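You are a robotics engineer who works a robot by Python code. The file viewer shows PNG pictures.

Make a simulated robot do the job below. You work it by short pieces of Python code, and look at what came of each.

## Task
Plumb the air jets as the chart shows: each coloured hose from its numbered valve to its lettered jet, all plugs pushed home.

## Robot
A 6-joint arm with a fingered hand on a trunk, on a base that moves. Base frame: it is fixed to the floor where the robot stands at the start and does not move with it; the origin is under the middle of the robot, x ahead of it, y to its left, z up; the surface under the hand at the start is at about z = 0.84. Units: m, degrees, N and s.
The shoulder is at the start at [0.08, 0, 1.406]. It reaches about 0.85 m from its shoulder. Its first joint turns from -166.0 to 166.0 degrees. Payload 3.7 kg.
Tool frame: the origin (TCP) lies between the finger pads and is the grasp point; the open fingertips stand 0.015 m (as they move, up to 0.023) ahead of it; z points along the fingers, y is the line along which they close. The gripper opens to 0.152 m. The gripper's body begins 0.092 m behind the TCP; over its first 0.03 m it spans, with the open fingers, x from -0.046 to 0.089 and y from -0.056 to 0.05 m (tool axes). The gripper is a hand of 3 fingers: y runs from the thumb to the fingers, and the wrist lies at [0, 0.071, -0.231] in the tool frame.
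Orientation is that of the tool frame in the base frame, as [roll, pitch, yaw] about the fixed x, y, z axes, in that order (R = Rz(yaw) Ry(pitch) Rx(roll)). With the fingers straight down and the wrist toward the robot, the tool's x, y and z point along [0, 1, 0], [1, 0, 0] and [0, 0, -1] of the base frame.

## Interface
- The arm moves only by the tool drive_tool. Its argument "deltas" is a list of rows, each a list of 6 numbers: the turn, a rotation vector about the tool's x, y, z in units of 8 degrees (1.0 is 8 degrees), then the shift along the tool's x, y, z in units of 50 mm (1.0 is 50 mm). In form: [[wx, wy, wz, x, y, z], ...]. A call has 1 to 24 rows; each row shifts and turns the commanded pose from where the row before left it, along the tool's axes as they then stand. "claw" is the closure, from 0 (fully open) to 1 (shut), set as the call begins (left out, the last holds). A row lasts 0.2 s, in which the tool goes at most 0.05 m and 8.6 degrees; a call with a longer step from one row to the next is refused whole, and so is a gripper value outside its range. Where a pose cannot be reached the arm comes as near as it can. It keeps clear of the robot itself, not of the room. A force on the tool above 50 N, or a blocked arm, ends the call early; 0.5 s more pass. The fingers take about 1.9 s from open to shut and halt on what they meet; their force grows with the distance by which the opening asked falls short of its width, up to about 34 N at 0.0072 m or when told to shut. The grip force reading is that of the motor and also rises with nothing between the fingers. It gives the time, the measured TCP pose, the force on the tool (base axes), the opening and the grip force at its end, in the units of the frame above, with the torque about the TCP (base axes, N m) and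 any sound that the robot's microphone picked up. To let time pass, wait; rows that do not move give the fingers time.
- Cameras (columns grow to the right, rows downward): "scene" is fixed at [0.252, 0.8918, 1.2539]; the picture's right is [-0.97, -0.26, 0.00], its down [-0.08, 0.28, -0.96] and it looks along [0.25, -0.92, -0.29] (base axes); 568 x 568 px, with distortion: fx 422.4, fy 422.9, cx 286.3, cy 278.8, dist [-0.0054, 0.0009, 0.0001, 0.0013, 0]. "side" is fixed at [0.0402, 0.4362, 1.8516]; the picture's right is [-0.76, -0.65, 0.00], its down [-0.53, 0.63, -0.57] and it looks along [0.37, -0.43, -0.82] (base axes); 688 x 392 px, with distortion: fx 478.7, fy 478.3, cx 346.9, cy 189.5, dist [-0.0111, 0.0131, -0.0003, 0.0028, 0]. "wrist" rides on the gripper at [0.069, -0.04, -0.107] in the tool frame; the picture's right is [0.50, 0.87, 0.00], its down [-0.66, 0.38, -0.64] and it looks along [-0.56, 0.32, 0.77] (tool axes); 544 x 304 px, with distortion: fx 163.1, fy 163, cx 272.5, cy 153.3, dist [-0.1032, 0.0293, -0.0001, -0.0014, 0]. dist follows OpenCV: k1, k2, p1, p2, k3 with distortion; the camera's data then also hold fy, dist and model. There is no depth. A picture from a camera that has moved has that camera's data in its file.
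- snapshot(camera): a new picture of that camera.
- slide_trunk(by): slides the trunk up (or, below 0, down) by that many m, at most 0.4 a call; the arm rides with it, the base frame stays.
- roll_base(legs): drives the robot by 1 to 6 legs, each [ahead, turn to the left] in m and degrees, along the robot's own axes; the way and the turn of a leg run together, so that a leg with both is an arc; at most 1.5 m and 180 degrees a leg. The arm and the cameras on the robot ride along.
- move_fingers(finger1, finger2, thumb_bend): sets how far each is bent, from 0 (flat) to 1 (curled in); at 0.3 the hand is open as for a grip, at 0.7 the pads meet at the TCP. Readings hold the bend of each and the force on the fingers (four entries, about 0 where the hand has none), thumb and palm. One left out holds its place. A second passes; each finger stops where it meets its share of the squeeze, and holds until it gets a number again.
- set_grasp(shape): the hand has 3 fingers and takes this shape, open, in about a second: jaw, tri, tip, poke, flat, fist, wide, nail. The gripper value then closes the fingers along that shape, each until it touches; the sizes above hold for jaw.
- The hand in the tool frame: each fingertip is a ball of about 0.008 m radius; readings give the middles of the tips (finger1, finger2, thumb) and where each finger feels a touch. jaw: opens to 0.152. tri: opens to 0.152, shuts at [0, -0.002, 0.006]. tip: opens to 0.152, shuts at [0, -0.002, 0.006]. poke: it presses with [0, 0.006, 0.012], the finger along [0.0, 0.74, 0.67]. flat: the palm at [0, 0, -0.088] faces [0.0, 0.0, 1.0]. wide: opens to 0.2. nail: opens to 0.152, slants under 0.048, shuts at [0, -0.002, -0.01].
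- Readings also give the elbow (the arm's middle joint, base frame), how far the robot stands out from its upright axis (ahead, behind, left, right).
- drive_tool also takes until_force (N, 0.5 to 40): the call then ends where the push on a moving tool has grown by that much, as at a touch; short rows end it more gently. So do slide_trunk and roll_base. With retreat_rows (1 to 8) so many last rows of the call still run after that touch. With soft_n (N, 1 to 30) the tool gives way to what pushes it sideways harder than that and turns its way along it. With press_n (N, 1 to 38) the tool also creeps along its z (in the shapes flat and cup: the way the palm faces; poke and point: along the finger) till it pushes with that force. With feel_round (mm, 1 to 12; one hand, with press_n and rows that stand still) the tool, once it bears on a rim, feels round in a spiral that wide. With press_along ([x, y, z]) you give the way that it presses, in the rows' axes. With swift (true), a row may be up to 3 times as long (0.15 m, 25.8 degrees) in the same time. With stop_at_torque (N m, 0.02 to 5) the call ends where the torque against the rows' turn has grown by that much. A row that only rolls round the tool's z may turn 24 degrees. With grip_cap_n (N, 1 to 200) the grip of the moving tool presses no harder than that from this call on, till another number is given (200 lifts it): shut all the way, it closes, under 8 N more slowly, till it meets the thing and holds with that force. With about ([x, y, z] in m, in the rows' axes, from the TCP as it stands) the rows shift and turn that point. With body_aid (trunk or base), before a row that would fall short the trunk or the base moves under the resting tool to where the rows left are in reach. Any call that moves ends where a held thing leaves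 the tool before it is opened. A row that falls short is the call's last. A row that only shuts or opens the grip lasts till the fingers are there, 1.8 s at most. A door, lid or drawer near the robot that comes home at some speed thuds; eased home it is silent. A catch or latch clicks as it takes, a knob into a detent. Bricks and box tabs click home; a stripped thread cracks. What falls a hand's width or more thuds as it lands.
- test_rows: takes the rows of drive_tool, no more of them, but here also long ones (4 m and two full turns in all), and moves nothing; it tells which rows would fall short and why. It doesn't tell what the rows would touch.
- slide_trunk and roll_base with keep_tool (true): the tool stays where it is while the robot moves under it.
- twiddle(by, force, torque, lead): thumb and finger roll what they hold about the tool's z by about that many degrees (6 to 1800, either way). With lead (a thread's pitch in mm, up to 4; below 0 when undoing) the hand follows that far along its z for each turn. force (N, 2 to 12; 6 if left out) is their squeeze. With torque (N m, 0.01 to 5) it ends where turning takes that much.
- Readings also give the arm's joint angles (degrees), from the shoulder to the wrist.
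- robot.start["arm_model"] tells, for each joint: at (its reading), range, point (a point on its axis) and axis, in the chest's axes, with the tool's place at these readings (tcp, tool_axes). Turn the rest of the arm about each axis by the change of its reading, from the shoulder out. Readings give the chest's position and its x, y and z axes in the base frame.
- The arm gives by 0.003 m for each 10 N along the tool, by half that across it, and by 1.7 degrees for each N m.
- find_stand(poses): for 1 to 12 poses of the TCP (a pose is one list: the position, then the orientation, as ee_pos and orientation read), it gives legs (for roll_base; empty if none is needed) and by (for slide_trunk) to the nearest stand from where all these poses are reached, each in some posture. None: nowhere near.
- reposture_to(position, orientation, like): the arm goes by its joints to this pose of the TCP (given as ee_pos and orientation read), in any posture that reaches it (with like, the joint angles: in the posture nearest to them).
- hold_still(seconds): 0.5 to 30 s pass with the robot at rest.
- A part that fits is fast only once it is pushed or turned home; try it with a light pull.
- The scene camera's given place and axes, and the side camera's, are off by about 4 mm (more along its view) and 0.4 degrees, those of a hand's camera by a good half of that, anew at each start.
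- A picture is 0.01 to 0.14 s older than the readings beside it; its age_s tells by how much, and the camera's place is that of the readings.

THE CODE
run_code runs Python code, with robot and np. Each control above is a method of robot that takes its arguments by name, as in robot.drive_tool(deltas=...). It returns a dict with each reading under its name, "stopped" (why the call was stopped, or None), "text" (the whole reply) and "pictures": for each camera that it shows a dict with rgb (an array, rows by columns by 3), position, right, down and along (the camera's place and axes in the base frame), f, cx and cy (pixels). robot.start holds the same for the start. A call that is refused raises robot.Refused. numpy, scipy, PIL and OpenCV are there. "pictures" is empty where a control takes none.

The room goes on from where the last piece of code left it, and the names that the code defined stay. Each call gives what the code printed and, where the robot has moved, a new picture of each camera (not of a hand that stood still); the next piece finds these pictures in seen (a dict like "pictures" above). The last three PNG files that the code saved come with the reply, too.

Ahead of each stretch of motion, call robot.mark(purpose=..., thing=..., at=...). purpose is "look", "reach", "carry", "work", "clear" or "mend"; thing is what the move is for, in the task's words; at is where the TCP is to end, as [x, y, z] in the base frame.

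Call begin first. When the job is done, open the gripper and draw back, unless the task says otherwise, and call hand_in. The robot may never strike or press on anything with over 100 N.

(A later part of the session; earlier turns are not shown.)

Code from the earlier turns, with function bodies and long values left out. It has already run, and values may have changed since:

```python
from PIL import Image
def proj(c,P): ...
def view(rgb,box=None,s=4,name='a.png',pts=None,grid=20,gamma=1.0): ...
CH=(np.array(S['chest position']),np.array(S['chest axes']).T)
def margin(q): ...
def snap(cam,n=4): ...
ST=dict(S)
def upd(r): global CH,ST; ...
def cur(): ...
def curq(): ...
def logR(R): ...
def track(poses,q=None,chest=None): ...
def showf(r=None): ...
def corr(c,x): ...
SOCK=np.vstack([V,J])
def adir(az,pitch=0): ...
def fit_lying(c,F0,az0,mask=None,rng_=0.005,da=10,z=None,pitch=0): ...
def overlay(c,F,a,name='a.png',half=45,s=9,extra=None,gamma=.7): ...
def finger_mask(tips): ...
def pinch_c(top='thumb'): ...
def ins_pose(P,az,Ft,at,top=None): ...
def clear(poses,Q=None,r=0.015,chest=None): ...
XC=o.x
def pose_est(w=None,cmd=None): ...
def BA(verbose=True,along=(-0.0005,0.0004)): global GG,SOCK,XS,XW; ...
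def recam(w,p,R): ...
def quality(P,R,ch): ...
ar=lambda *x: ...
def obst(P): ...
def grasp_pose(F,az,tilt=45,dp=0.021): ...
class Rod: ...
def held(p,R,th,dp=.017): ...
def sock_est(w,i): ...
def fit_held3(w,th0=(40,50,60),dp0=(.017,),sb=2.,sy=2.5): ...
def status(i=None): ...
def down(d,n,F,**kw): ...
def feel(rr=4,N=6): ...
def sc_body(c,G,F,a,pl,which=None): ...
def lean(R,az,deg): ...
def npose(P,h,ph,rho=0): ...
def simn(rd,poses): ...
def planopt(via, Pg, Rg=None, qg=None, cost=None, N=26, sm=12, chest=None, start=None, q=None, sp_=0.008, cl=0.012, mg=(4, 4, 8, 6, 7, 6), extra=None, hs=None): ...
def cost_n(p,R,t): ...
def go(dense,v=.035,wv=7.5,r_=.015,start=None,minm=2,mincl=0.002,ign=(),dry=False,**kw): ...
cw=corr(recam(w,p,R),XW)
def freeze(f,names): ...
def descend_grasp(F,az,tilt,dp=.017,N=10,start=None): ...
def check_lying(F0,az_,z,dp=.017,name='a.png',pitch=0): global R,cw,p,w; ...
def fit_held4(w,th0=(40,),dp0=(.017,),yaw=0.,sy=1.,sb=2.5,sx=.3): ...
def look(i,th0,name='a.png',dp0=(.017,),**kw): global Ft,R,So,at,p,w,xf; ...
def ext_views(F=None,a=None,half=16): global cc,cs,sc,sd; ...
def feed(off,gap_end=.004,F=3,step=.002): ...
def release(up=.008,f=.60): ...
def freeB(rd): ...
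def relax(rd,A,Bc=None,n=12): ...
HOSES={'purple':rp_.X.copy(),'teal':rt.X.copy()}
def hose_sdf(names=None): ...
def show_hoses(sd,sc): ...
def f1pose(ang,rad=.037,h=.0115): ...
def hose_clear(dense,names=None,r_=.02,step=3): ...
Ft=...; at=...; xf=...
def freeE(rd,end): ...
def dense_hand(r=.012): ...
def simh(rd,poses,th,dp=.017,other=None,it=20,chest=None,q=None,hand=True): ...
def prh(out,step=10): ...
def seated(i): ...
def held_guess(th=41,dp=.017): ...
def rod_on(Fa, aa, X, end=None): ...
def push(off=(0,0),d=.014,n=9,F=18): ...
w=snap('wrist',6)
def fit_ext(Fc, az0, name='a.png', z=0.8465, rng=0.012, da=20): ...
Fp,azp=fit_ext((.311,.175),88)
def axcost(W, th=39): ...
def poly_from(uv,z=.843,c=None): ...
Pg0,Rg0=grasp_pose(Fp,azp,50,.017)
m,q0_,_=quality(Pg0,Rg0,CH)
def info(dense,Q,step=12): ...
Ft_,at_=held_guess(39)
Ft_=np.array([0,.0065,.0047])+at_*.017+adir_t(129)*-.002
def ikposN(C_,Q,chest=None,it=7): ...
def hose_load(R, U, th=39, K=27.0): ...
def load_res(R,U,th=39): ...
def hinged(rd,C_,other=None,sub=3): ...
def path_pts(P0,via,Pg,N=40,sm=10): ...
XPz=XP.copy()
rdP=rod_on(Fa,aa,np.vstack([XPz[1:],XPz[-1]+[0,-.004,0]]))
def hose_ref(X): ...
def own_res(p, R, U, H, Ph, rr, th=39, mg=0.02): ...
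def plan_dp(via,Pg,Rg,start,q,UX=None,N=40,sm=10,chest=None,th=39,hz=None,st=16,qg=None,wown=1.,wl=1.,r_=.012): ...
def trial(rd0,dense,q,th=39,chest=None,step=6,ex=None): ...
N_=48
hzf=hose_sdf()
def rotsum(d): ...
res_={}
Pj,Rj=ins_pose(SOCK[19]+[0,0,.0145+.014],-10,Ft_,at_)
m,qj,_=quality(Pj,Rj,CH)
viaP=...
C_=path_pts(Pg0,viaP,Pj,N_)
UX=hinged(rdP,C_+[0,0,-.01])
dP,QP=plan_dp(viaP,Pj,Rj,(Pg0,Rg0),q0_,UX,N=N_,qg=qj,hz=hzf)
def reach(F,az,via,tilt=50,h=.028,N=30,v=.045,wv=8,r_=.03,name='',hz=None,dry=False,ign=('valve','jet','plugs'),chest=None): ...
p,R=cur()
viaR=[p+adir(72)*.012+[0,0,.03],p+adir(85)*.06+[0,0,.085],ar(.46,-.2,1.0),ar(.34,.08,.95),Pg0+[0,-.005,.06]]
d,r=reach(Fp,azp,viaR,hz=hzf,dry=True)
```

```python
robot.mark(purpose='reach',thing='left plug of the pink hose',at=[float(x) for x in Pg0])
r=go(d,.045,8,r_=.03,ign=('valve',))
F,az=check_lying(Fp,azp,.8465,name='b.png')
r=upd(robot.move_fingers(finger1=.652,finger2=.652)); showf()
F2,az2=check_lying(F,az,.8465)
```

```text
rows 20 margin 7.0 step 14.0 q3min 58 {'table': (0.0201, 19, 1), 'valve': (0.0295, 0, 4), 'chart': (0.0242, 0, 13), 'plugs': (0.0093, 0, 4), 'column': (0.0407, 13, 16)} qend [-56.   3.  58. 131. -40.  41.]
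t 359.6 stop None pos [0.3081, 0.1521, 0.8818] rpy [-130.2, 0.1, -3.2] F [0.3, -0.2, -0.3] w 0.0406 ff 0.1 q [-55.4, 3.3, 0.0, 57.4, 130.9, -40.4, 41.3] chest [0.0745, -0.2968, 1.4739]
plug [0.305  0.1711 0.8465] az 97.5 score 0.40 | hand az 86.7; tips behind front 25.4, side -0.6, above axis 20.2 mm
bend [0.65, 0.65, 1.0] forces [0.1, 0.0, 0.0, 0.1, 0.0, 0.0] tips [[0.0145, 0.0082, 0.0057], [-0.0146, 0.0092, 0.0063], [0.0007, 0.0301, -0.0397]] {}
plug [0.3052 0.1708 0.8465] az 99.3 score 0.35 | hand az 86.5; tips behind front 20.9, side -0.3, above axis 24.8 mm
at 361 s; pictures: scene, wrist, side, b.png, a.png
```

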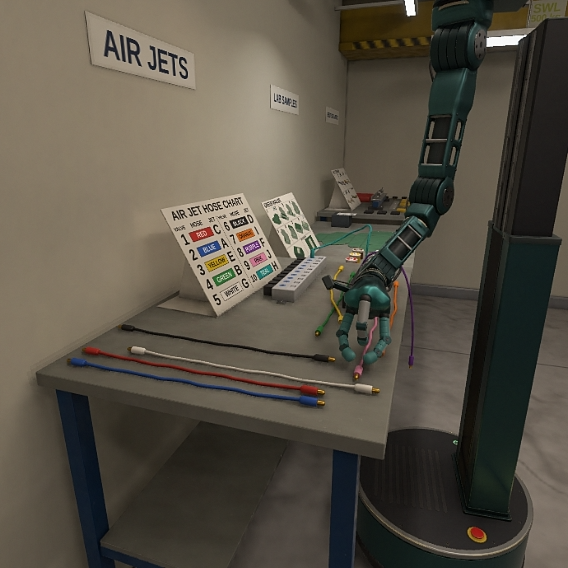

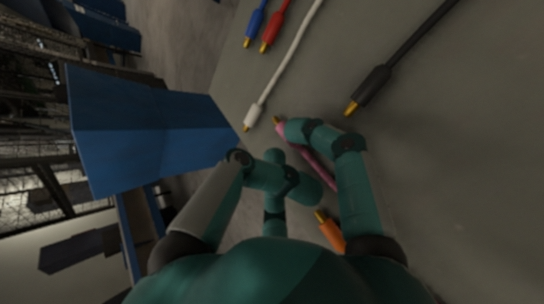

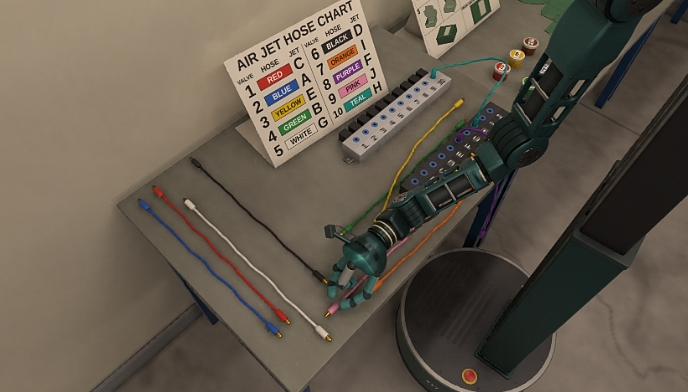

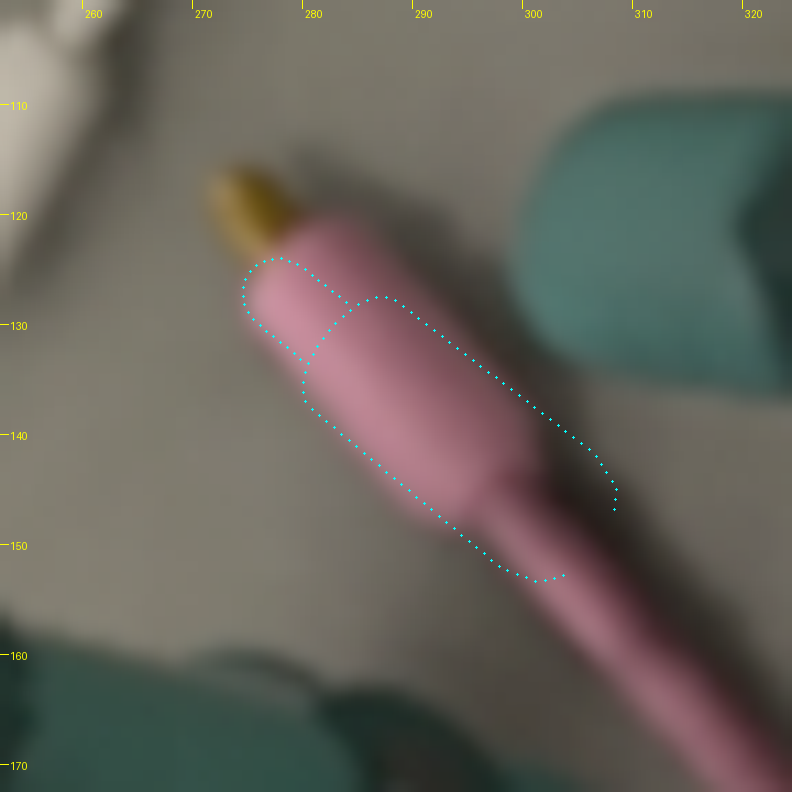

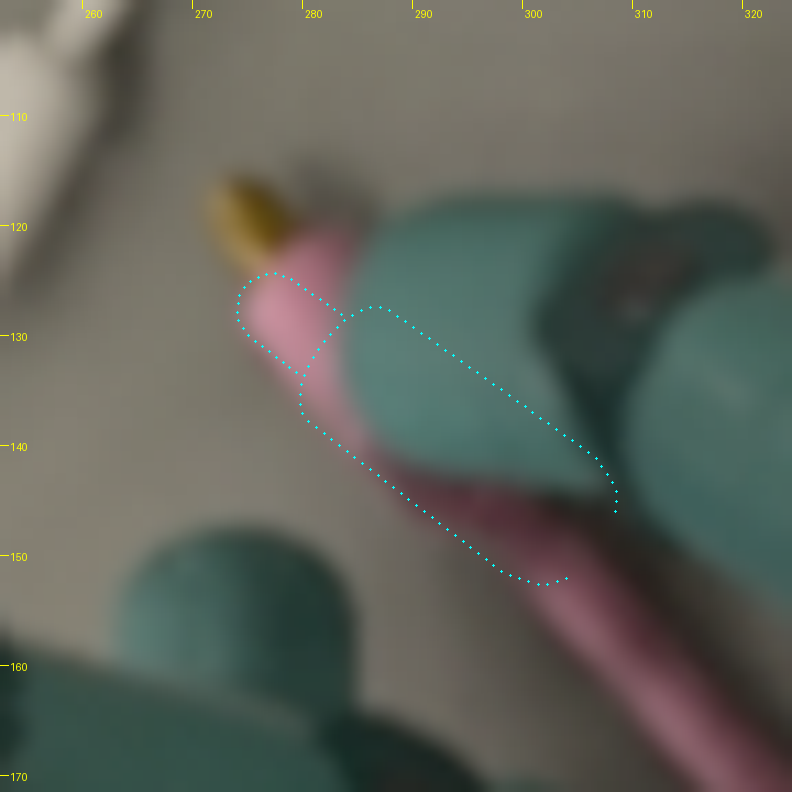

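```python
def check_lying(F0,az_,z=.8465,dp=.017,name='a.png',pitch=0,rng=.01,da=10):
    global w,p,R,cw
    w=snap('wrist',6); p,R=pose_est(w); cw=corr(recam(w,p,R),XW); mk_=finger_mask(ST['fingertips'])
    F,az,s_=fit_lying(cw,F0,az_,mk_,rng,da,z=z,pitch=pitch); overlay(cw,F,adir(az,pitch),name,half=36,s=11)
    pc=p+R@pinch_c(); a=adir(az); n=np.cross([0,0,1],a); hd=np.degrees(np.arctan2(-R[1,1],-R[0,1]))
    print('plug',np.round(F,4),'az %.1f score %.2f | hand az %.1f; tips behind front %.1f, side %.1f, above axis %.1f mm'%(az,s_,hd,(F-pc)@a*1e3,(pc-F)@n*1e3,(pc[2]-F[2])*1e3))
    return F,az
F,az=check_lying(Fp+[0,.008,0],azp,rng=.006)
sd=snap('side',6); sc=snap('scene',6); cs=corr(sd,XS); cc=corr(sc,XC); cc['cx']+=1.
tips=np.array(ST['fingertips'])@R.T+p
i1=overlay(cs,F,adir(az),None,half=22,s=15,gamma=.7,extra=proj(cs,tips)); i2=overlay(cc,F,adir(az),None,half=22,s=15,gamma=.7,extra=proj(cc,tips))
W_=Image.new('RGB',(i1.width+i2.width,i1.height)); W_.paste(i1,(0,0)); W_.paste(i2,(i1.width,0)); W_.save('b.png')
```

```text
plug [0.3074 0.1806 0.8465] az 87.4 score 0.46 | hand az 86.5; tips behind front 30.3, side -2.8, above axis 24.8 mm
at 361 s; pictures: a.png, b.png
```

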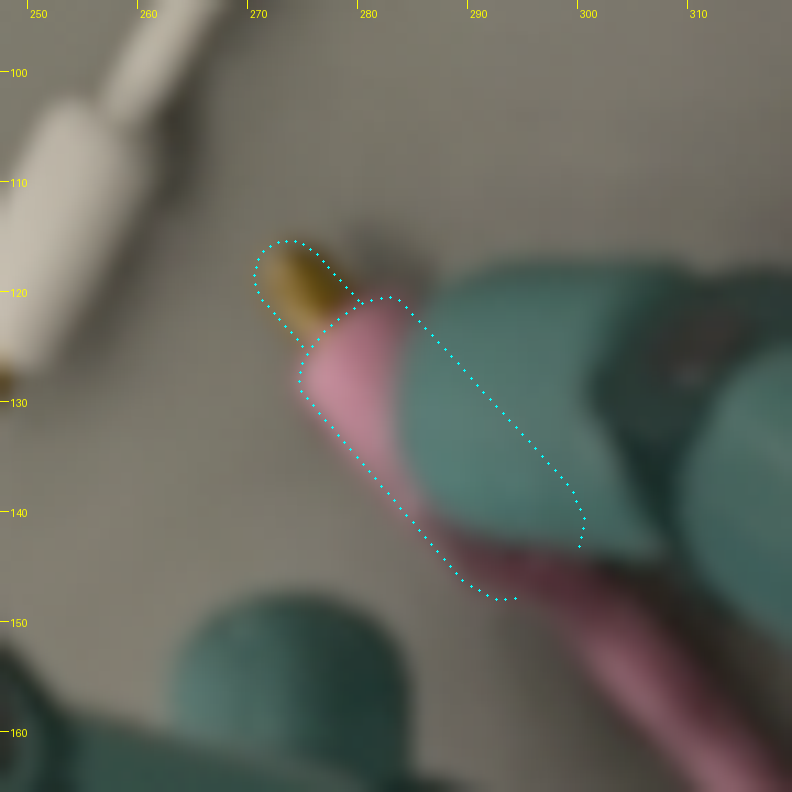

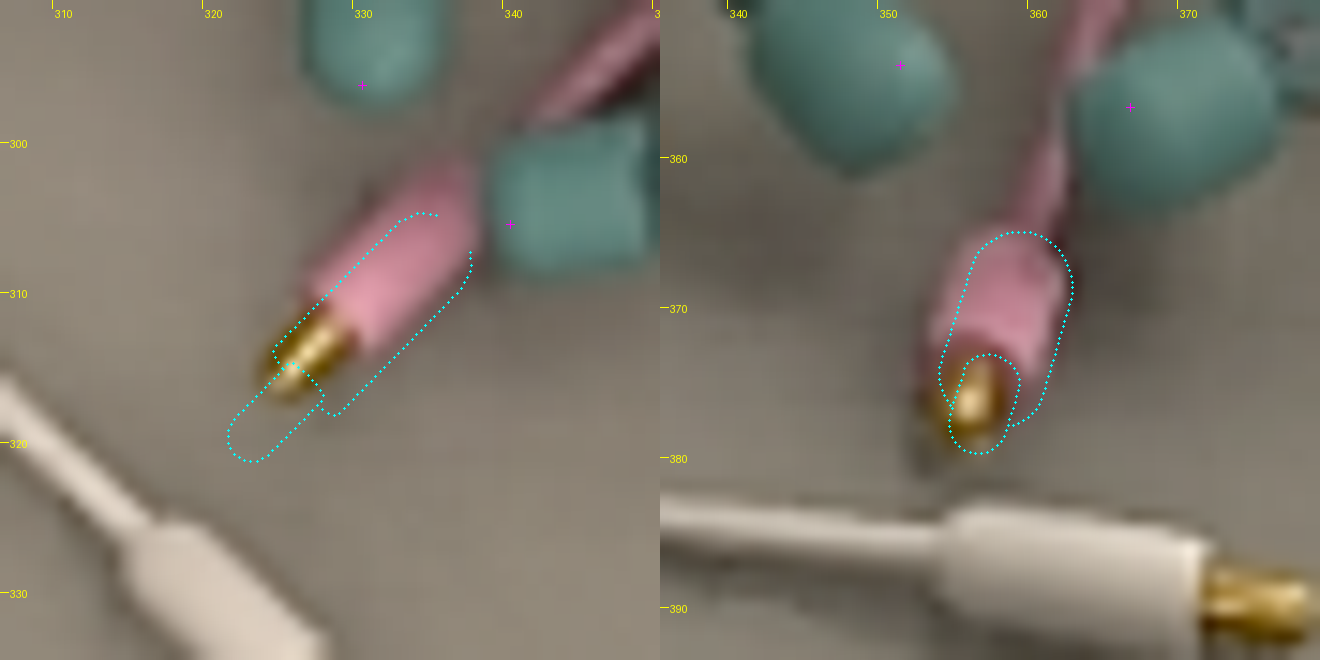

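```python
def grasp(F,az,tilt=50):
    global Ft,at,xf,p,R,w
    r=descend_grasp(F,az,tilt,start=(p,R))
    if r is None: return None
    F2,az2=check_lying(F,az,name='b.png',rng=.004); pc=p+R@pinch_c(); dp=(F2-pc)@adir(az2); side=(pc-F2)@np.cross([0,0,1],adir(az2))
    if not(.0125<dp<.0205) or abs(side)>.004: print('NOT PINCHED'); return None
    r=upd(robot.move_fingers(finger1=1,finger2=1)); showf()
    w=snap('wrist',6); Ft,at,xf,s_,c=fit_held4(w,th0=(39,),dp0=(dp,)); print(np.round(xf,1),round(s_,2)); overlay(c,Ft,at,'a.png',half=36,s=12,gamma=.55); p,R=pose_est(w); return r
r=grasp(ar(.3077,.1802,.8465),87.2)
```

```text
rows 4 margin 25.6 step 5.0 q3min 43 {'table': (0.0018, 3, 1)} qend [-57.   9.  44. 138. -46.  32.]
t 361.9 stop None pos [0.3069, 0.1632, 0.8619] rpy [-130.2, 0.0, -3.0] F [-0.3, 0.7, 0.4] w 0.0379 ff 0.0 q [-57.1, 8.6, 0.0, 44.7, 138.4, -44.6, 32.2] chest [0.0745, -0.2966, 1.4743]
t 363.2 stop None pos [0.3062, 0.1653, 0.8579] rpy [-129.5, 0.0, -2.4] F [-0.9, -1.6, 10.3] w 0.0373 ff 6.0 q [-56.7, 11.1, 0.0, 38.8, 139.8, -48.3, 29.6] chest [0.0725, -0.2989, 1.4747]
bend [0.66, 0.66, 1.0] forces [5.3, 6.3, 0.0, 0.1, 0.0, 0.0] tips [[0.0144, 0.0079, 0.0058], [-0.0153, 0.0083, 0.0068], [0.0007, 0.0301, -0.0397]] {'touch': [[0.0171, 0.0159, 0.0114], [-0.0176, 0.015, 0.0105], None]}
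plug [0.3059 0.181  0.8465] az 90.3 score 0.49 | hand az 87.6; tips behind front 16.5, side -0.1, above axis 2.4 mm
bend [0.68, 0.68, 1.0] forces [15.8, 20.4, 0.0, 0.0, 0.1, 0.1] tips [[0.0119, 0.0076, 0.0044], [-0.0123, 0.0073, 0.0041], [0.0007, 0.0298, -0.0417]] {'touch': [[0.0072, 0.0083, 0.0046], [-0.0097, 0.0093, 0.0072], None]}
[39.2 16.8 -1.1 -0.7 -0. ] 0.49
at 364 s; pictures: scene, wrist, side, b.png, a.png
```

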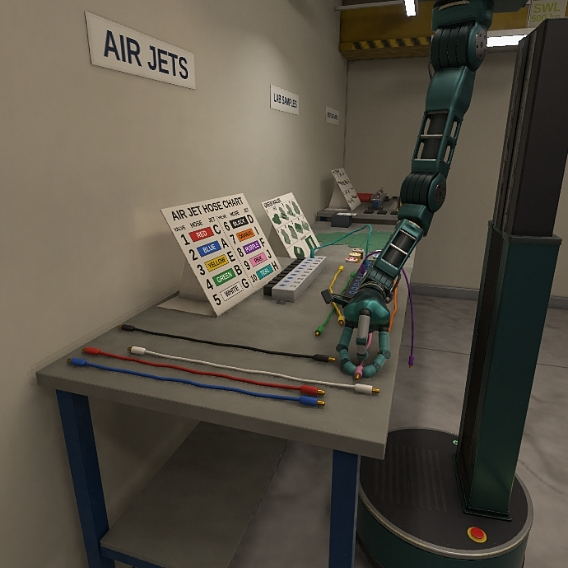

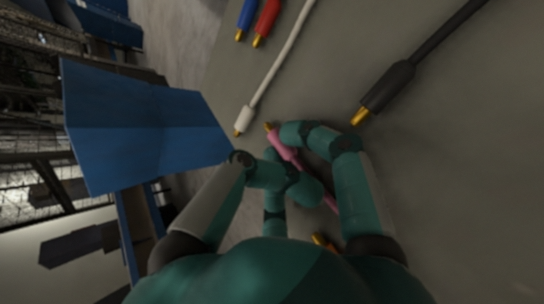

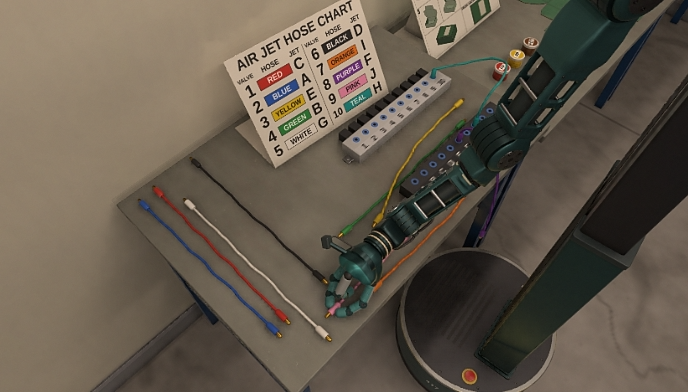

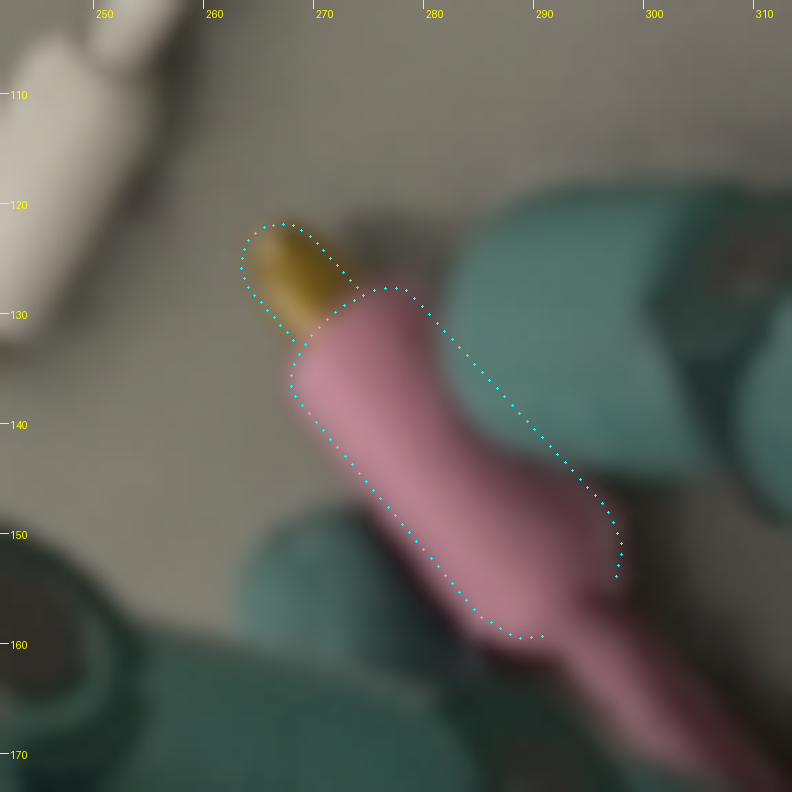

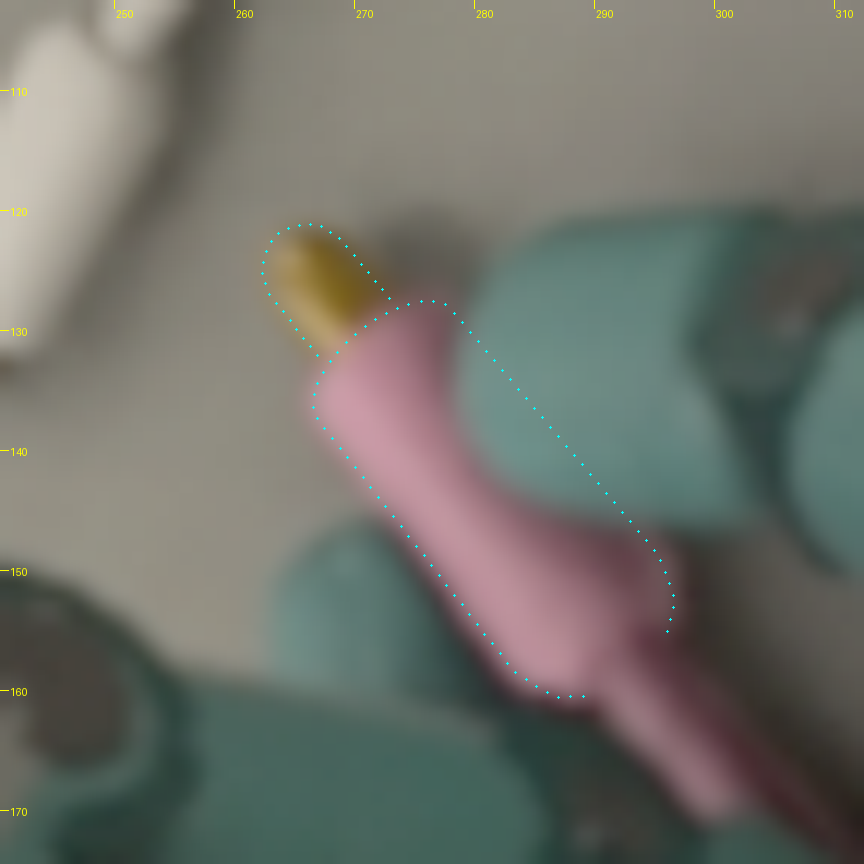

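```python
rdT=Rod(HOSES['teal'],.14,.15,1.3); freeE(rdT,0); relax(rdT,seated(9),seated(17),15); HOSES['teal']=rdT.X.copy(); print(np.round(rdT.X[::2],3))
sd=snap('side',6); sc=snap('scene',6); cs=corr(sd,XS); cc=corr(sc,XC); cc['cx']+=1.; A_=np.vstack(list(HOSES.values()))
i1=view(sd['rgb'],(400,30,540,170),5,None,pts=proj(cs,A_)); i2=view(sc['rgb'],(295,200,395,300),7,None,pts=proj(cc,A_))
W_=Image.new('RGB',(1400,700)); W_.paste(i1,(0,0)); W_.paste(i2,(700,0)); W_.save('c.png')
hzf=hose_sdf()
Fa,aa=held(p,R,39); rdP=rod_on(Fa,aa,np.vstack([XPz[1:],XPz[-1]+[0,-.004,0]])+[-.002,.008,0]); relax(rdP,(Fa,aa),None,4)
Pj,Rj=ins_pose(SOCK[19]+[0,0,.0145+.016],-10,Ft,at); m,qj,_=quality(Pj,Rj,CH)
viaP=[p+[0,-.005,.04],ar(.30,.09,1.08),ar(.305,.0,1.30),ar(.36,-.02,1.365),ar(.46,-.035,1.365),ar(.52,-.055,1.335),ar(.525,-.11,1.27),ar(.51,-.24,1.16),ar(.46,-.41,1.05),ar(.39,-.525,.985)]
C_=path_pts(p,viaP,Pj,N_); UX=hinged(rdP,C_+[0,0,-.01]); qs=curq()
dP,QP=plan_dp(viaP,Pj,Rj,(p,R),qs,UX,N=N_,qg=qj,hz=hzf); print(rotsum(dP)); go(dP,.03,6,start=(p,R),ign=('table',),dry=True)
oA,oB=trial(rdP,dP,qs)
```

```text
[[ 0.545 -0.55   0.86 ]
 [ 0.545 -0.55   0.904]
 [ 0.518 -0.585  0.906]
 [ 0.487 -0.615  0.912]
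 [ 0.452 -0.636  0.926]
 [ 0.414 -0.64   0.947]
 [ 0.38  -0.624  0.97 ]
 [ 0.356 -0.592  0.986]
 [ 0.345 -0.55   0.99 ]
 [ 0.344 -0.509  0.976]
 [ 0.348 -0.478  0.946]
 [ 0.351 -0.467  0.904]
 [ 0.351 -0.467  0.86 ]]
dp cost 36.5
340.29098909922465
rows 64 margin 13.7 step 8.1 q3min 40 {'table': (0.0083, 0, 5), 'jet': (0.0361, 63, 4), 'plugs': (0.0329, 63, 5), 'column': (0.0118, 38, 16)} qend [ 44.  16.  79.  -0. -94. 148.]
stiff end held
[0.306 0.165 0.858] kap   2.0 side   0.0 hand 0.002 (0, 26) mid [ 0.293 -0.065  0.843] tail [ 0.28  -0.306  0.847] az  -92 pitch   0
[0.305 0.149 0.927] kap   4.5 side  -0.9 hand 0.003 (0, 26) mid [ 0.294 -0.066  0.844] tail [ 0.28  -0.307  0.847] az  -92 pitch   0
[0.303 0.123 0.993] kap   3.9 side  -1.8 hand 0.003 (0, 26) mid [ 0.295 -0.068  0.863] tail [ 0.28  -0.307  0.847] az  -92 pitch   0
[0.301 0.098 1.06 ] kap   2.1 side  -2.1 hand 0.002 (0, 26) mid [ 0.299 -0.075  0.905] tail [ 0.28  -0.306  0.847] az  -92 pitch   0
[0.301 0.071 1.126] kap   1.0 side  -2.8 hand 0.002 (0, 26) mid [ 0.303 -0.079  0.95 ] tail [ 0.281 -0.294  0.847] az  -95 pitch   0
[0.303 0.044 1.192] kap   0.8 side  -3.8 hand 0.002 (0, 26) mid [ 0.31  -0.077  0.995] tail [ 0.285 -0.26   0.847] az  -98 pitch   0
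[0.304 0.017 1.258] kap   0.1 side  -5.2 hand 0.002 (0, 26) mid [ 0.314 -0.078  1.047] tail [ 0.29  -0.212  0.851] az  -96 pitch -21
[ 0.321 -0.006  1.319] kap   0.7 side  -7.1 hand 0.002 (0, 26) mid [ 0.34  -0.059  1.095] tail [ 0.321 -0.109  0.861] az -112 pitch -50
[ 0.371 -0.021  1.363] kap   0.4 side  -7.9 hand 0.002 (0, 26) mid [ 0.396 -0.058  1.137] tail [ 0.396 -0.061  0.894] az  164 pitch -89
[ 0.44  -0.032  1.365] kap  -0.2 side  -8.4 hand 0.002 (0, 26) mid [ 0.462 -0.075  1.14 ] tail [ 0.461 -0.078  0.897] az  164 pitch -89
[ 0.503 -0.05   1.343] kap  -0.6 side  -9.3 hand 0.002 (0, 26) mid [ 0.52  -0.101  1.121] tail [ 0.52  -0.104  0.878] az  148 pitch -89
[ 0.523 -0.089  1.295] kap  -0.9 side -10.0 hand 0.002 (0, 26) mid [ 0.535 -0.15   1.077] tail [ 0.531 -0.131  0.85 ] az   99 pitch -16
[ 0.522 -0.139  1.245] kap  -0.6 side  -5.8 hand 0.002 (0, 26) mid [ 0.52  -0.236  1.043] tail [ 0.531 -0.131  0.847] az   95 pitch   1
[ 0.515 -0.193  1.199] kap   0.0 side  -5.3 hand 0.002 (0, 26) mid [ 0.499 -0.29   1.006] tail [ 0.531 -0.131  0.847] az   96 pitch   0
[ 0.507 -0.248  1.155] kap   0.4 side  -7.7 hand 0.002 (0, 26) mid [ 0.472 -0.317  0.966] tail [ 0.53  -0.129  0.847] az  112 pitch  -2
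[ 0.491 -0.306  1.117] kap   1.2 side -12.4 hand 0.002 (0, 26) mid [ 0.448 -0.326  0.937] tail [ 0.533 -0.13   0.848] az  120 pitch -10
[ 0.473 -0.364  1.08 ] kap   1.4 side -18.7 hand 0.003 (0, 26) mid [ 0.429 -0.321  0.923] tail [ 0.536 -0.133  0.849] az  123 pitch -13
[ 0.452 -0.422  1.044] kap  -2.7 side -25.8 hand 0.000 (2, 19) mid [ 0.416 -0.309  0.931] tail [ 0.54  -0.138  0.848] az  125 pitch -11
[ 0.419 -0.477  1.012] kap -19.2 side -37.0 hand -0.002 (2, 19) mid [ 0.428 -0.313  0.95 ] tail [ 0.54  -0.14   0.847] az  122 pitch  -7
[ 0.386 -0.525  0.976] kap -30.0 side -45.9 hand -0.002 (1, 18) mid [ 0.447 -0.342  0.942] tail [ 0.539 -0.139  0.847] az  110 pitch  -9
[ 0.357 -0.542  0.921] kap  -9.0 side -33.1 hand -0.003 (2, 19) mid [ 0.433 -0.362  0.931] tail [ 0.529 -0.151  0.851] az   87 pitch -20
[ 0.357 -0.542  0.921] kap  -9.0 side -33.1 hand -0.003 (2, 19) mid [ 0.433 -0.362  0.931] tail [ 0.529 -0.151  0.851] az   87 pitch -20
swivel end held
[0.306 0.165 0.858] kap   7.3 side   0.1 hand 0.004 (0, 26) mid [ 0.293 -0.065  0.843] tail [ 0.28  -0.306  0.847] az  -92 pitch   1
[0.303 0.123 0.993] kap  18.8 side -10.4 hand 0.007 (0, 26) mid [ 0.293 -0.066  0.861] tail [ 0.28  -0.306  0.847] az  -92 pitch   2
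[0.301 0.071 1.126] kap   8.8 side -18.7 hand 0.005 (0, 26) mid [ 0.297 -0.067  0.94 ] tail [ 0.281 -0.287  0.847] az  -94 pitch  -8
[0.304 0.017 1.258] kap   3.5 side -31.3 hand 0.005 (0, 26) mid [ 0.305 -0.061  1.04 ] tail [ 0.288 -0.217  0.857] az  -96 pitch -37
[ 0.371 -0.021  1.363] kap   2.5 side -48.7 hand 0.007 (0, 26) mid [ 0.381 -0.022  1.131] tail [ 0.38  -0.022  0.888] az  166 pitch -89
[ 0.503 -0.05   1.343] kap  -3.6 side -56.5 hand 0.006 (1, 18) mid [ 0.513 -0.055  1.113] tail [ 0.512 -0.054  0.87 ] az  157 pitch -89
[ 0.522 -0.139  1.245] kap   5.5 side -48.9 hand 0.007 (0, 26) mid [ 0.544 -0.204  1.026] tail [ 0.516 -0.074  0.85 ] az  102 pitch -19
[ 0.507 -0.248  1.155] kap  26.9 side -62.5 hand 0.007 (0, 15) mid [ 0.526 -0.286  0.943] tail [ 0.515 -0.074  0.846] az   95 pitch  -7
[ 0.473 -0.364  1.08 ] kap  49.8 side -75.0 hand 0.003 (0, 14) mid [ 0.519 -0.309  0.893] tail [ 0.515 -0.073  0.849] az   96 pitch -12
[ 0.419 -0.477  1.012] kap -41.8 side -51.2 hand -0.002 (0, 12) mid [ 0.491 -0.305  0.915] tail [ 0.515 -0.076  0.847] az   93 pitch  -9
[ 0.357 -0.542  0.921] kap -41.4 side -80.6 hand -0.003 (0, 15) mid [ 0.435 -0.351  0.866] tail [ 0.504 -0.12   0.847] az   73 pitch   1
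[ 0.357 -0.542  0.921] kap -41.4 side -80.6 hand -0.003 (0, 15) mid [ 0.435 -0.351  0.866] tail [ 0.504 -0.12   0.847] az   73 pitch   1
at 364 s; pictures: scene, wrist, side, c.png, a.png, b.png
```

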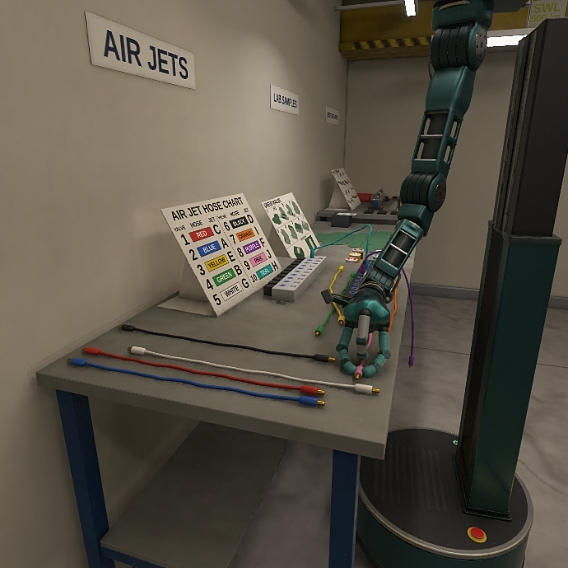

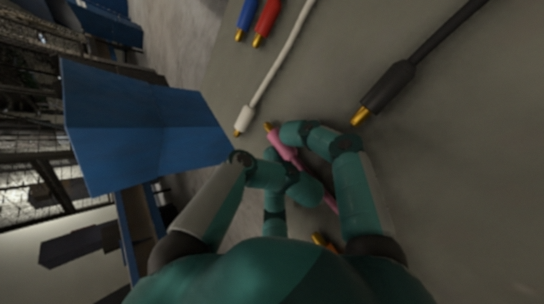

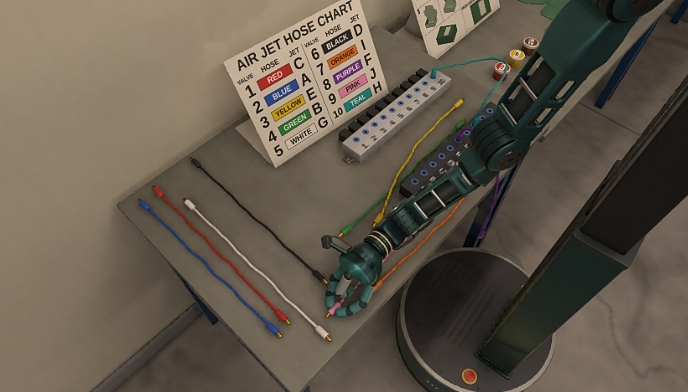

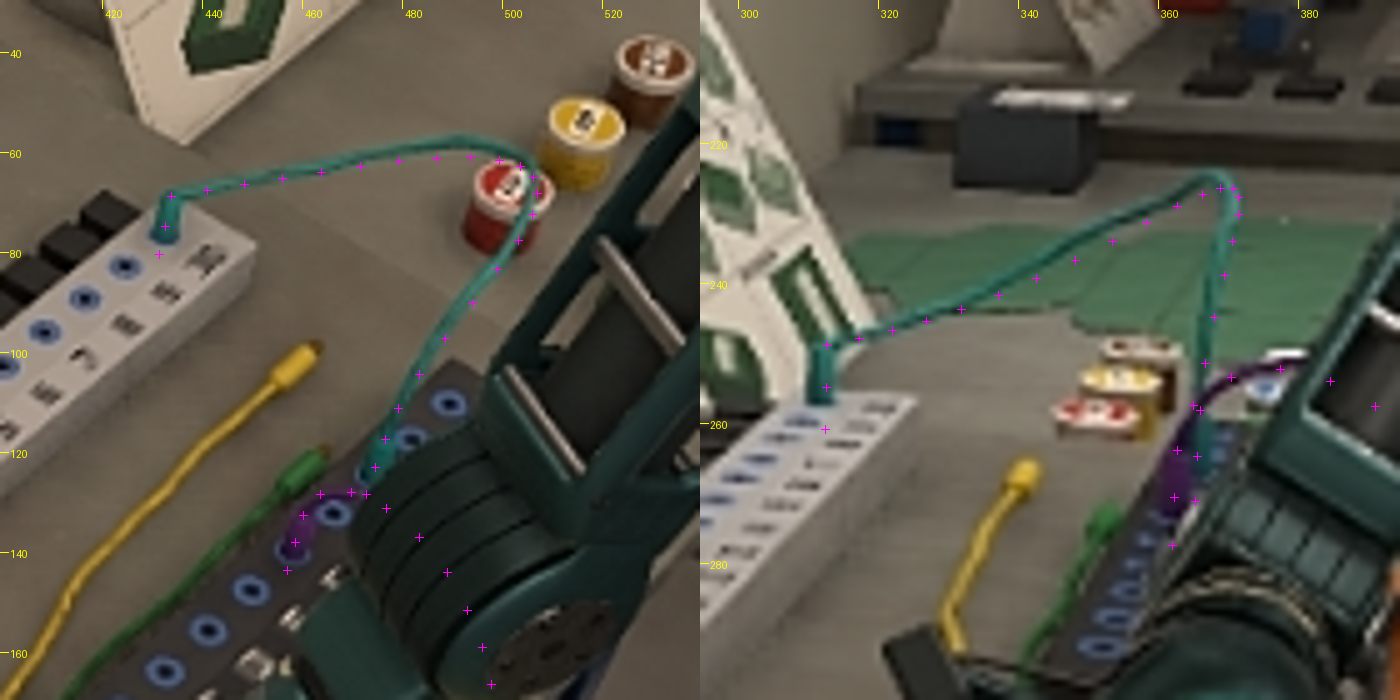

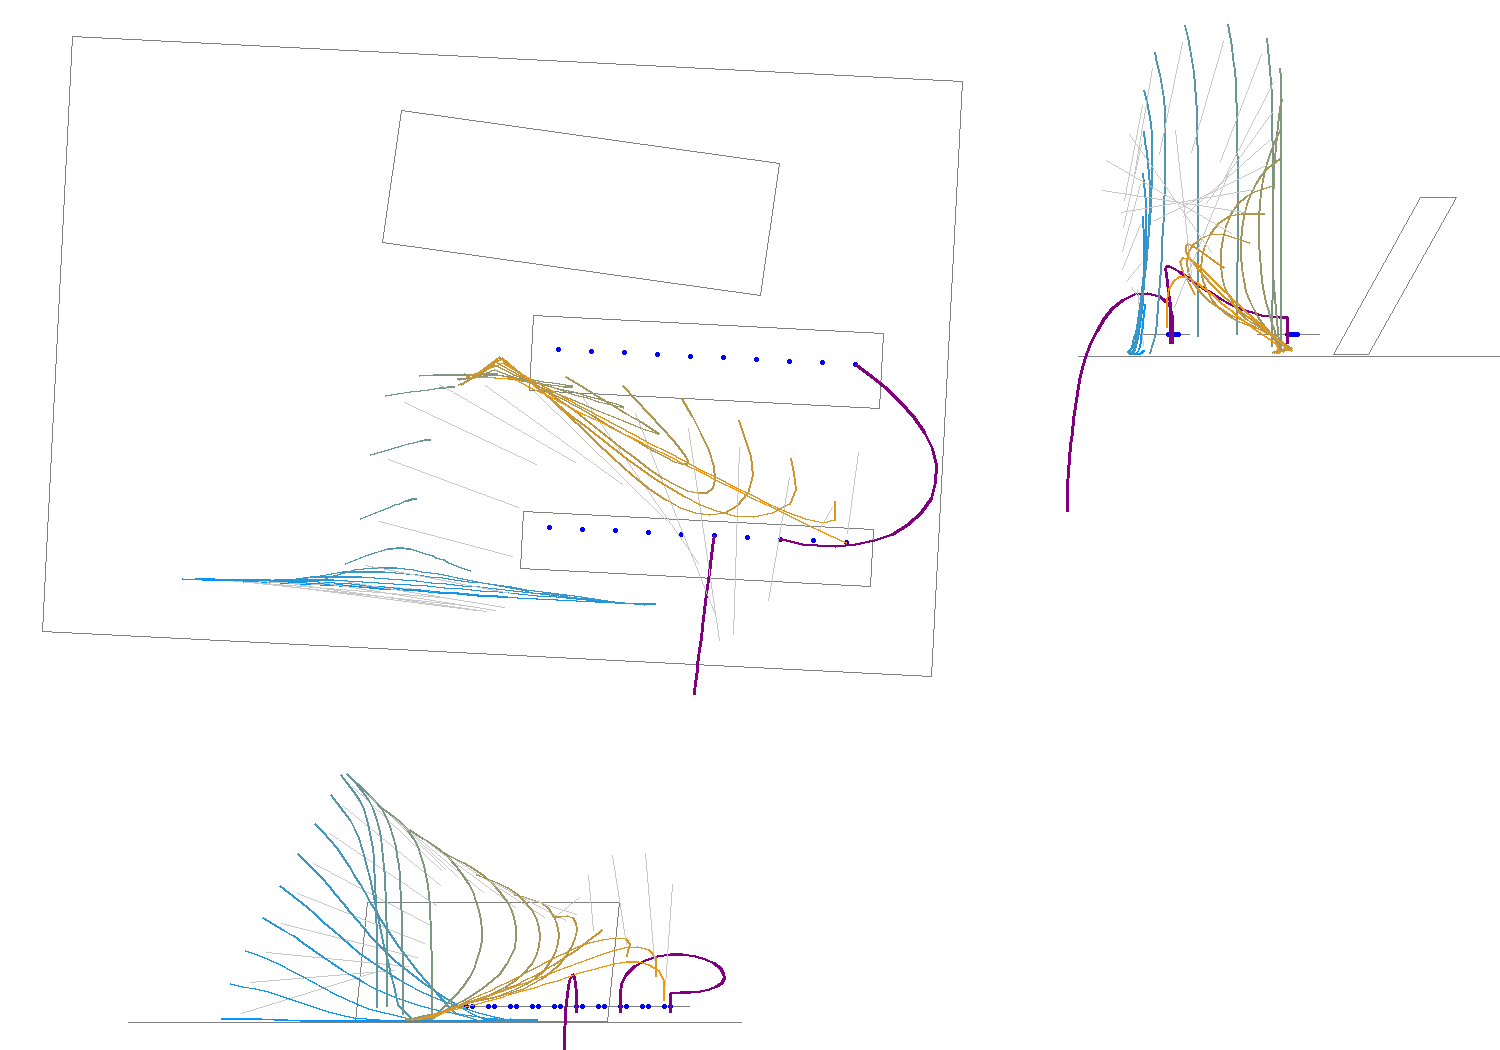

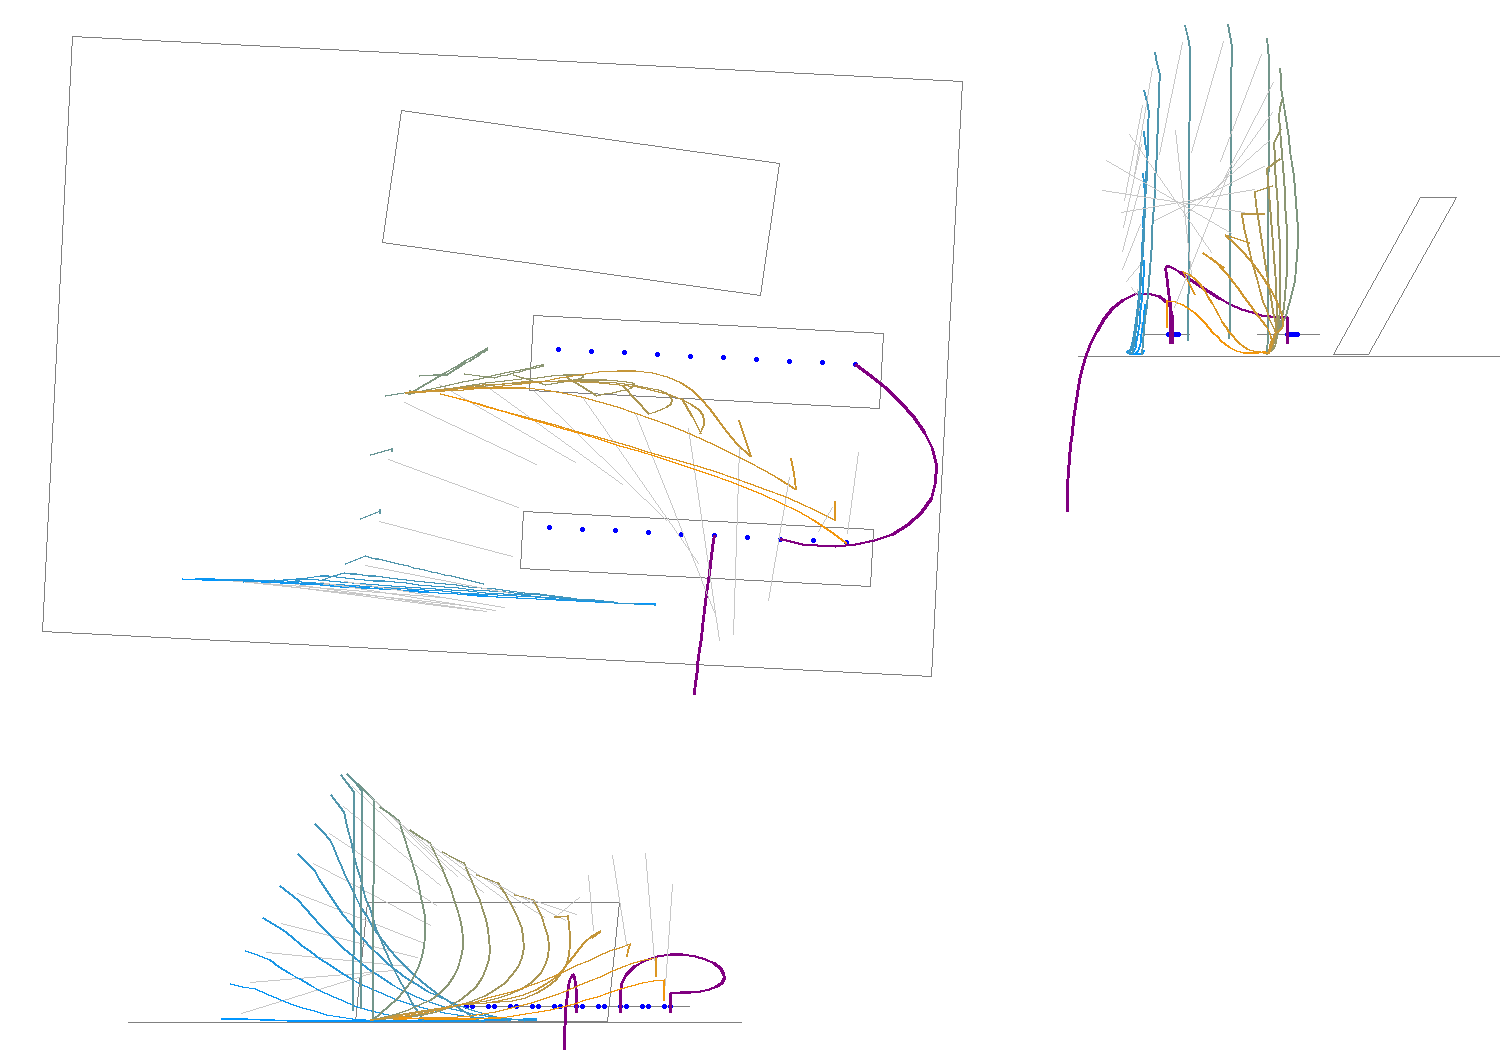

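```python
viaP=[p+[0,-.005,.04],ar(.30,.09,1.08),ar(.305,.0,1.30),ar(.36,-.02,1.365),ar(.44,-.02,1.365),ar(.495,-.03,1.335),ar(.50,-.09,1.27),ar(.49,-.23,1.16),ar(.46,-.41,1.05),ar(.39,-.525,.985)]
C_=path_pts(p,viaP,Pj,N_); UX=hinged(rdP,C_+[0,0,-.01]); qs=curq()
dP,QP=plan_dp(viaP,Pj,Rj,(p,R),qs,UX,N=N_,qg=qj,hz=hzf); print(rotsum(dP)); go(dP,.03,6,start=(p,R),ign=('table',),dry=True)
oA,oB=trial(rdP,dP,qs); print(hose_clear(dP,r_=.012,step=12))
```

```text
dp cost 33.5
331.6184262778586
rows 63 margin 10.7 step 7.7 q3min 40 {'table': (0.0083, 0, 5), 'jet': (0.0361, 62, 4), 'plugs': (0.0329, 62, 5), 'column': (0.012, 36, 16)} qend [ 44.  16.  79.  -0. -94. 148.]
stiff end held
[0.306 0.165 0.858] kap   2.0 side   0.0 hand 0.002 (0, 26) mid [ 0.293 -0.065  0.843] tail [ 0.28  -0.306  0.847] az  -92 pitch   0
[0.305 0.149 0.926] kap   4.4 side  -0.8 hand 0.003 (0, 26) mid [ 0.293 -0.066  0.844] tail [ 0.28  -0.307  0.847] az  -92 pitch   0
[0.303 0.124 0.992] kap   3.8 side  -1.6 hand 0.003 (0, 26) mid [ 0.294 -0.067  0.862] tail [ 0.28  -0.307  0.847] az  -92 pitch   0
[0.301 0.098 1.058] kap   2.0 side  -1.8 hand 0.002 (0, 26) mid [ 0.298 -0.074  0.903] tail [ 0.28  -0.306  0.847] az  -92 pitch   0
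[0.301 0.072 1.124] kap   0.9 side  -2.2 hand 0.002 (0, 26) mid [ 0.302 -0.078  0.947] tail [ 0.281 -0.294  0.847] az  -94 pitch   0
[0.302 0.045 1.189] kap   0.7 side  -3.2 hand 0.002 (0, 26) mid [ 0.308 -0.076  0.992] tail [ 0.284 -0.262  0.847] az  -97 pitch   0
[0.304 0.019 1.255] kap   0.4 side  -4.5 hand 0.002 (0, 26) mid [ 0.314 -0.071  1.041] tail [ 0.291 -0.205  0.848] az  -98 pitch -10
[ 0.319 -0.005  1.316] kap   1.0 side  -6.4 hand 0.002 (0, 26) mid [ 0.338 -0.051  1.09 ] tail [ 0.322 -0.098  0.858] az -111 pitch -39
[ 0.366 -0.019  1.361] kap   0.4 side  -7.1 hand 0.002 (0, 26) mid [ 0.391 -0.051  1.134] tail [ 0.391 -0.054  0.892] az  168 pitch -89
[ 0.435 -0.021  1.363] kap  -0.1 side  -7.6 hand 0.002 (0, 26) mid [ 0.457 -0.059  1.137] tail [ 0.457 -0.062  0.894] az  170 pitch -89
[ 0.49  -0.035  1.332] kap  -0.2 side  -8.6 hand 0.002 (0, 26) mid [ 0.509 -0.081  1.108] tail [ 0.505 -0.081  0.866] az  128 pitch -82
[ 0.499 -0.08   1.281] kap  -0.2 side  -7.3 hand 0.002 (0, 26) mid [ 0.514 -0.144  1.065] tail [ 0.509 -0.099  0.847] az  102 pitch   0
[ 0.497 -0.133  1.236] kap  -0.1 side  -5.3 hand 0.002 (0, 26) mid [ 0.5   -0.224  1.031] tail [ 0.509 -0.099  0.847] az  102 pitch   1
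[ 0.493 -0.189  1.192] kap   0.5 side  -7.5 hand 0.002 (0, 26) mid [ 0.478 -0.268  0.989] tail [ 0.509 -0.098  0.847] az  102 pitch   1
[ 0.487 -0.246  1.151] kap   1.6 side -11.5 hand 0.002 (0, 26) mid [ 0.455 -0.293  0.951] tail [ 0.509 -0.098  0.847] az  102 pitch   0
[ 0.478 -0.305  1.114] kap   2.7 side -17.1 hand 0.003 (0, 26) mid [ 0.43  -0.301  0.926] tail [ 0.509 -0.099  0.847] az  102 pitch   0
[ 0.468 -0.365  1.078] kap   2.7 side -22.6 hand 0.003 (0, 26) mid [ 0.406 -0.302  0.919] tail [ 0.509 -0.101  0.847] az   84 pitch   0
[ 0.451 -0.423  1.043] kap   3.3 side -23.9 hand 0.004 (0, 26) mid [ 0.373 -0.321  0.923] tail [ 0.494 -0.128  0.847] az   55 pitch   0
[ 0.419 -0.478  1.012] kap   4.2 side -23.7 hand 0.004 (0, 26) mid [ 0.345 -0.337  0.938] tail [ 0.472 -0.156  0.847] az   49 pitch   0
[ 0.386 -0.525  0.976] kap   1.9 side -23.2 hand 0.003 (0, 26) mid [ 0.355 -0.352  0.958] tail [ 0.461 -0.169  0.847] az   49 pitch   0
[ 0.357 -0.542  0.921] kap  -1.8 side -17.1 hand 0.002 (0, 26) mid [ 0.395 -0.368  0.958] tail [ 0.461 -0.169  0.847] az   50 pitch   0
[ 0.357 -0.542  0.921] kap  -1.8 side -17.1 hand 0.002 (0, 26) mid [ 0.395 -0.368  0.958] tail [ 0.461 -0.169  0.847] az   50 pitch   0
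swivel end held
[0.306 0.165 0.858] kap   7.3 side   0.1 hand 0.004 (0, 26) mid [ 0.293 -0.065  0.843] tail [ 0.28  -0.306  0.847] az  -92 pitch   1
[0.303 0.124 0.992] kap  18.4 side  -8.7 hand 0.006 (0, 26) mid [ 0.293 -0.066  0.861] tail [ 0.28  -0.306  0.847] az  -92 pitch   2
[0.301 0.072 1.124] kap   8.2 side -15.4 hand 0.004 (0, 26) mid [ 0.297 -0.067  0.939] tail [ 0.281 -0.287  0.847] az  -94 pitch  -8
[0.304 0.019 1.255] kap   3.0 side -26.8 hand 0.004 (0, 26) mid [ 0.305 -0.061  1.037] tail [ 0.288 -0.219  0.857] az  -96 pitch -36
[ 0.366 -0.019  1.361] kap   2.6 side -44.2 hand 0.006 (0, 26) mid [ 0.377 -0.019  1.13 ] tail [ 0.375 -0.019  0.887] az  171 pitch -89
[ 0.49  -0.035  1.332] kap   3.1 side -48.3 hand 0.007 (0, 26) mid [ 0.512 -0.05   1.103] tail [ 0.489 -0.033  0.864] az  140 pitch -76
[ 0.497 -0.133  1.236] kap   7.7 side -46.0 hand 0.007 (0, 26) mid [ 0.517 -0.191  1.015] tail [ 0.489 -0.05   0.848] az  101 pitch -14
[ 0.487 -0.246  1.151] kap  24.6 side -71.6 hand 0.004 (0, 15) mid [ 0.498 -0.259  0.928] tail [ 0.489 -0.05   0.847] az   94 pitch   2
[ 0.468 -0.365  1.078] kap  36.5 side -76.7 hand -0.000 (0, 14) mid [ 0.488 -0.283  0.881] tail [ 0.491 -0.05   0.847] az   89 pitch   2
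[ 0.419 -0.478  1.012] kap -39.7 side -54.5 hand -0.002 (0, 12) mid [ 0.461 -0.303  0.902] tail [ 0.487 -0.07   0.846] az   84 pitch  -3
[ 0.357 -0.542  0.921] kap -45.3 side -78.5 hand -0.002 (0, 15) mid [ 0.428 -0.348  0.867] tail [ 0.478 -0.112  0.847] az   78 pitch   0
[ 0.357 -0.542  0.921] kap -45.3 side -78.5 hand -0.002 (0, 15) mid [ 0.428 -0.348  0.867] tail [ 0.478 -0.112  0.847] az   78 pitch   0
[(0.221, 16), (0.193, 18), (0.175, 18), (0.17, 18), (0.171, 18), (0.179, 18), (0.192, 18), (0.205, 18), (0.197, 16), (0.184, 16), (0.179, 16), (0.171, 18), (0.133, 20), (0.087, 15), (0.074, 15), (0.105, 15), (0.124, 6), (0.099, 6), (0.059, 5), (0.015, 5), (0.009, 6)]
at 364 s; pictures: scene, wrist, side, a.png, b.png
```

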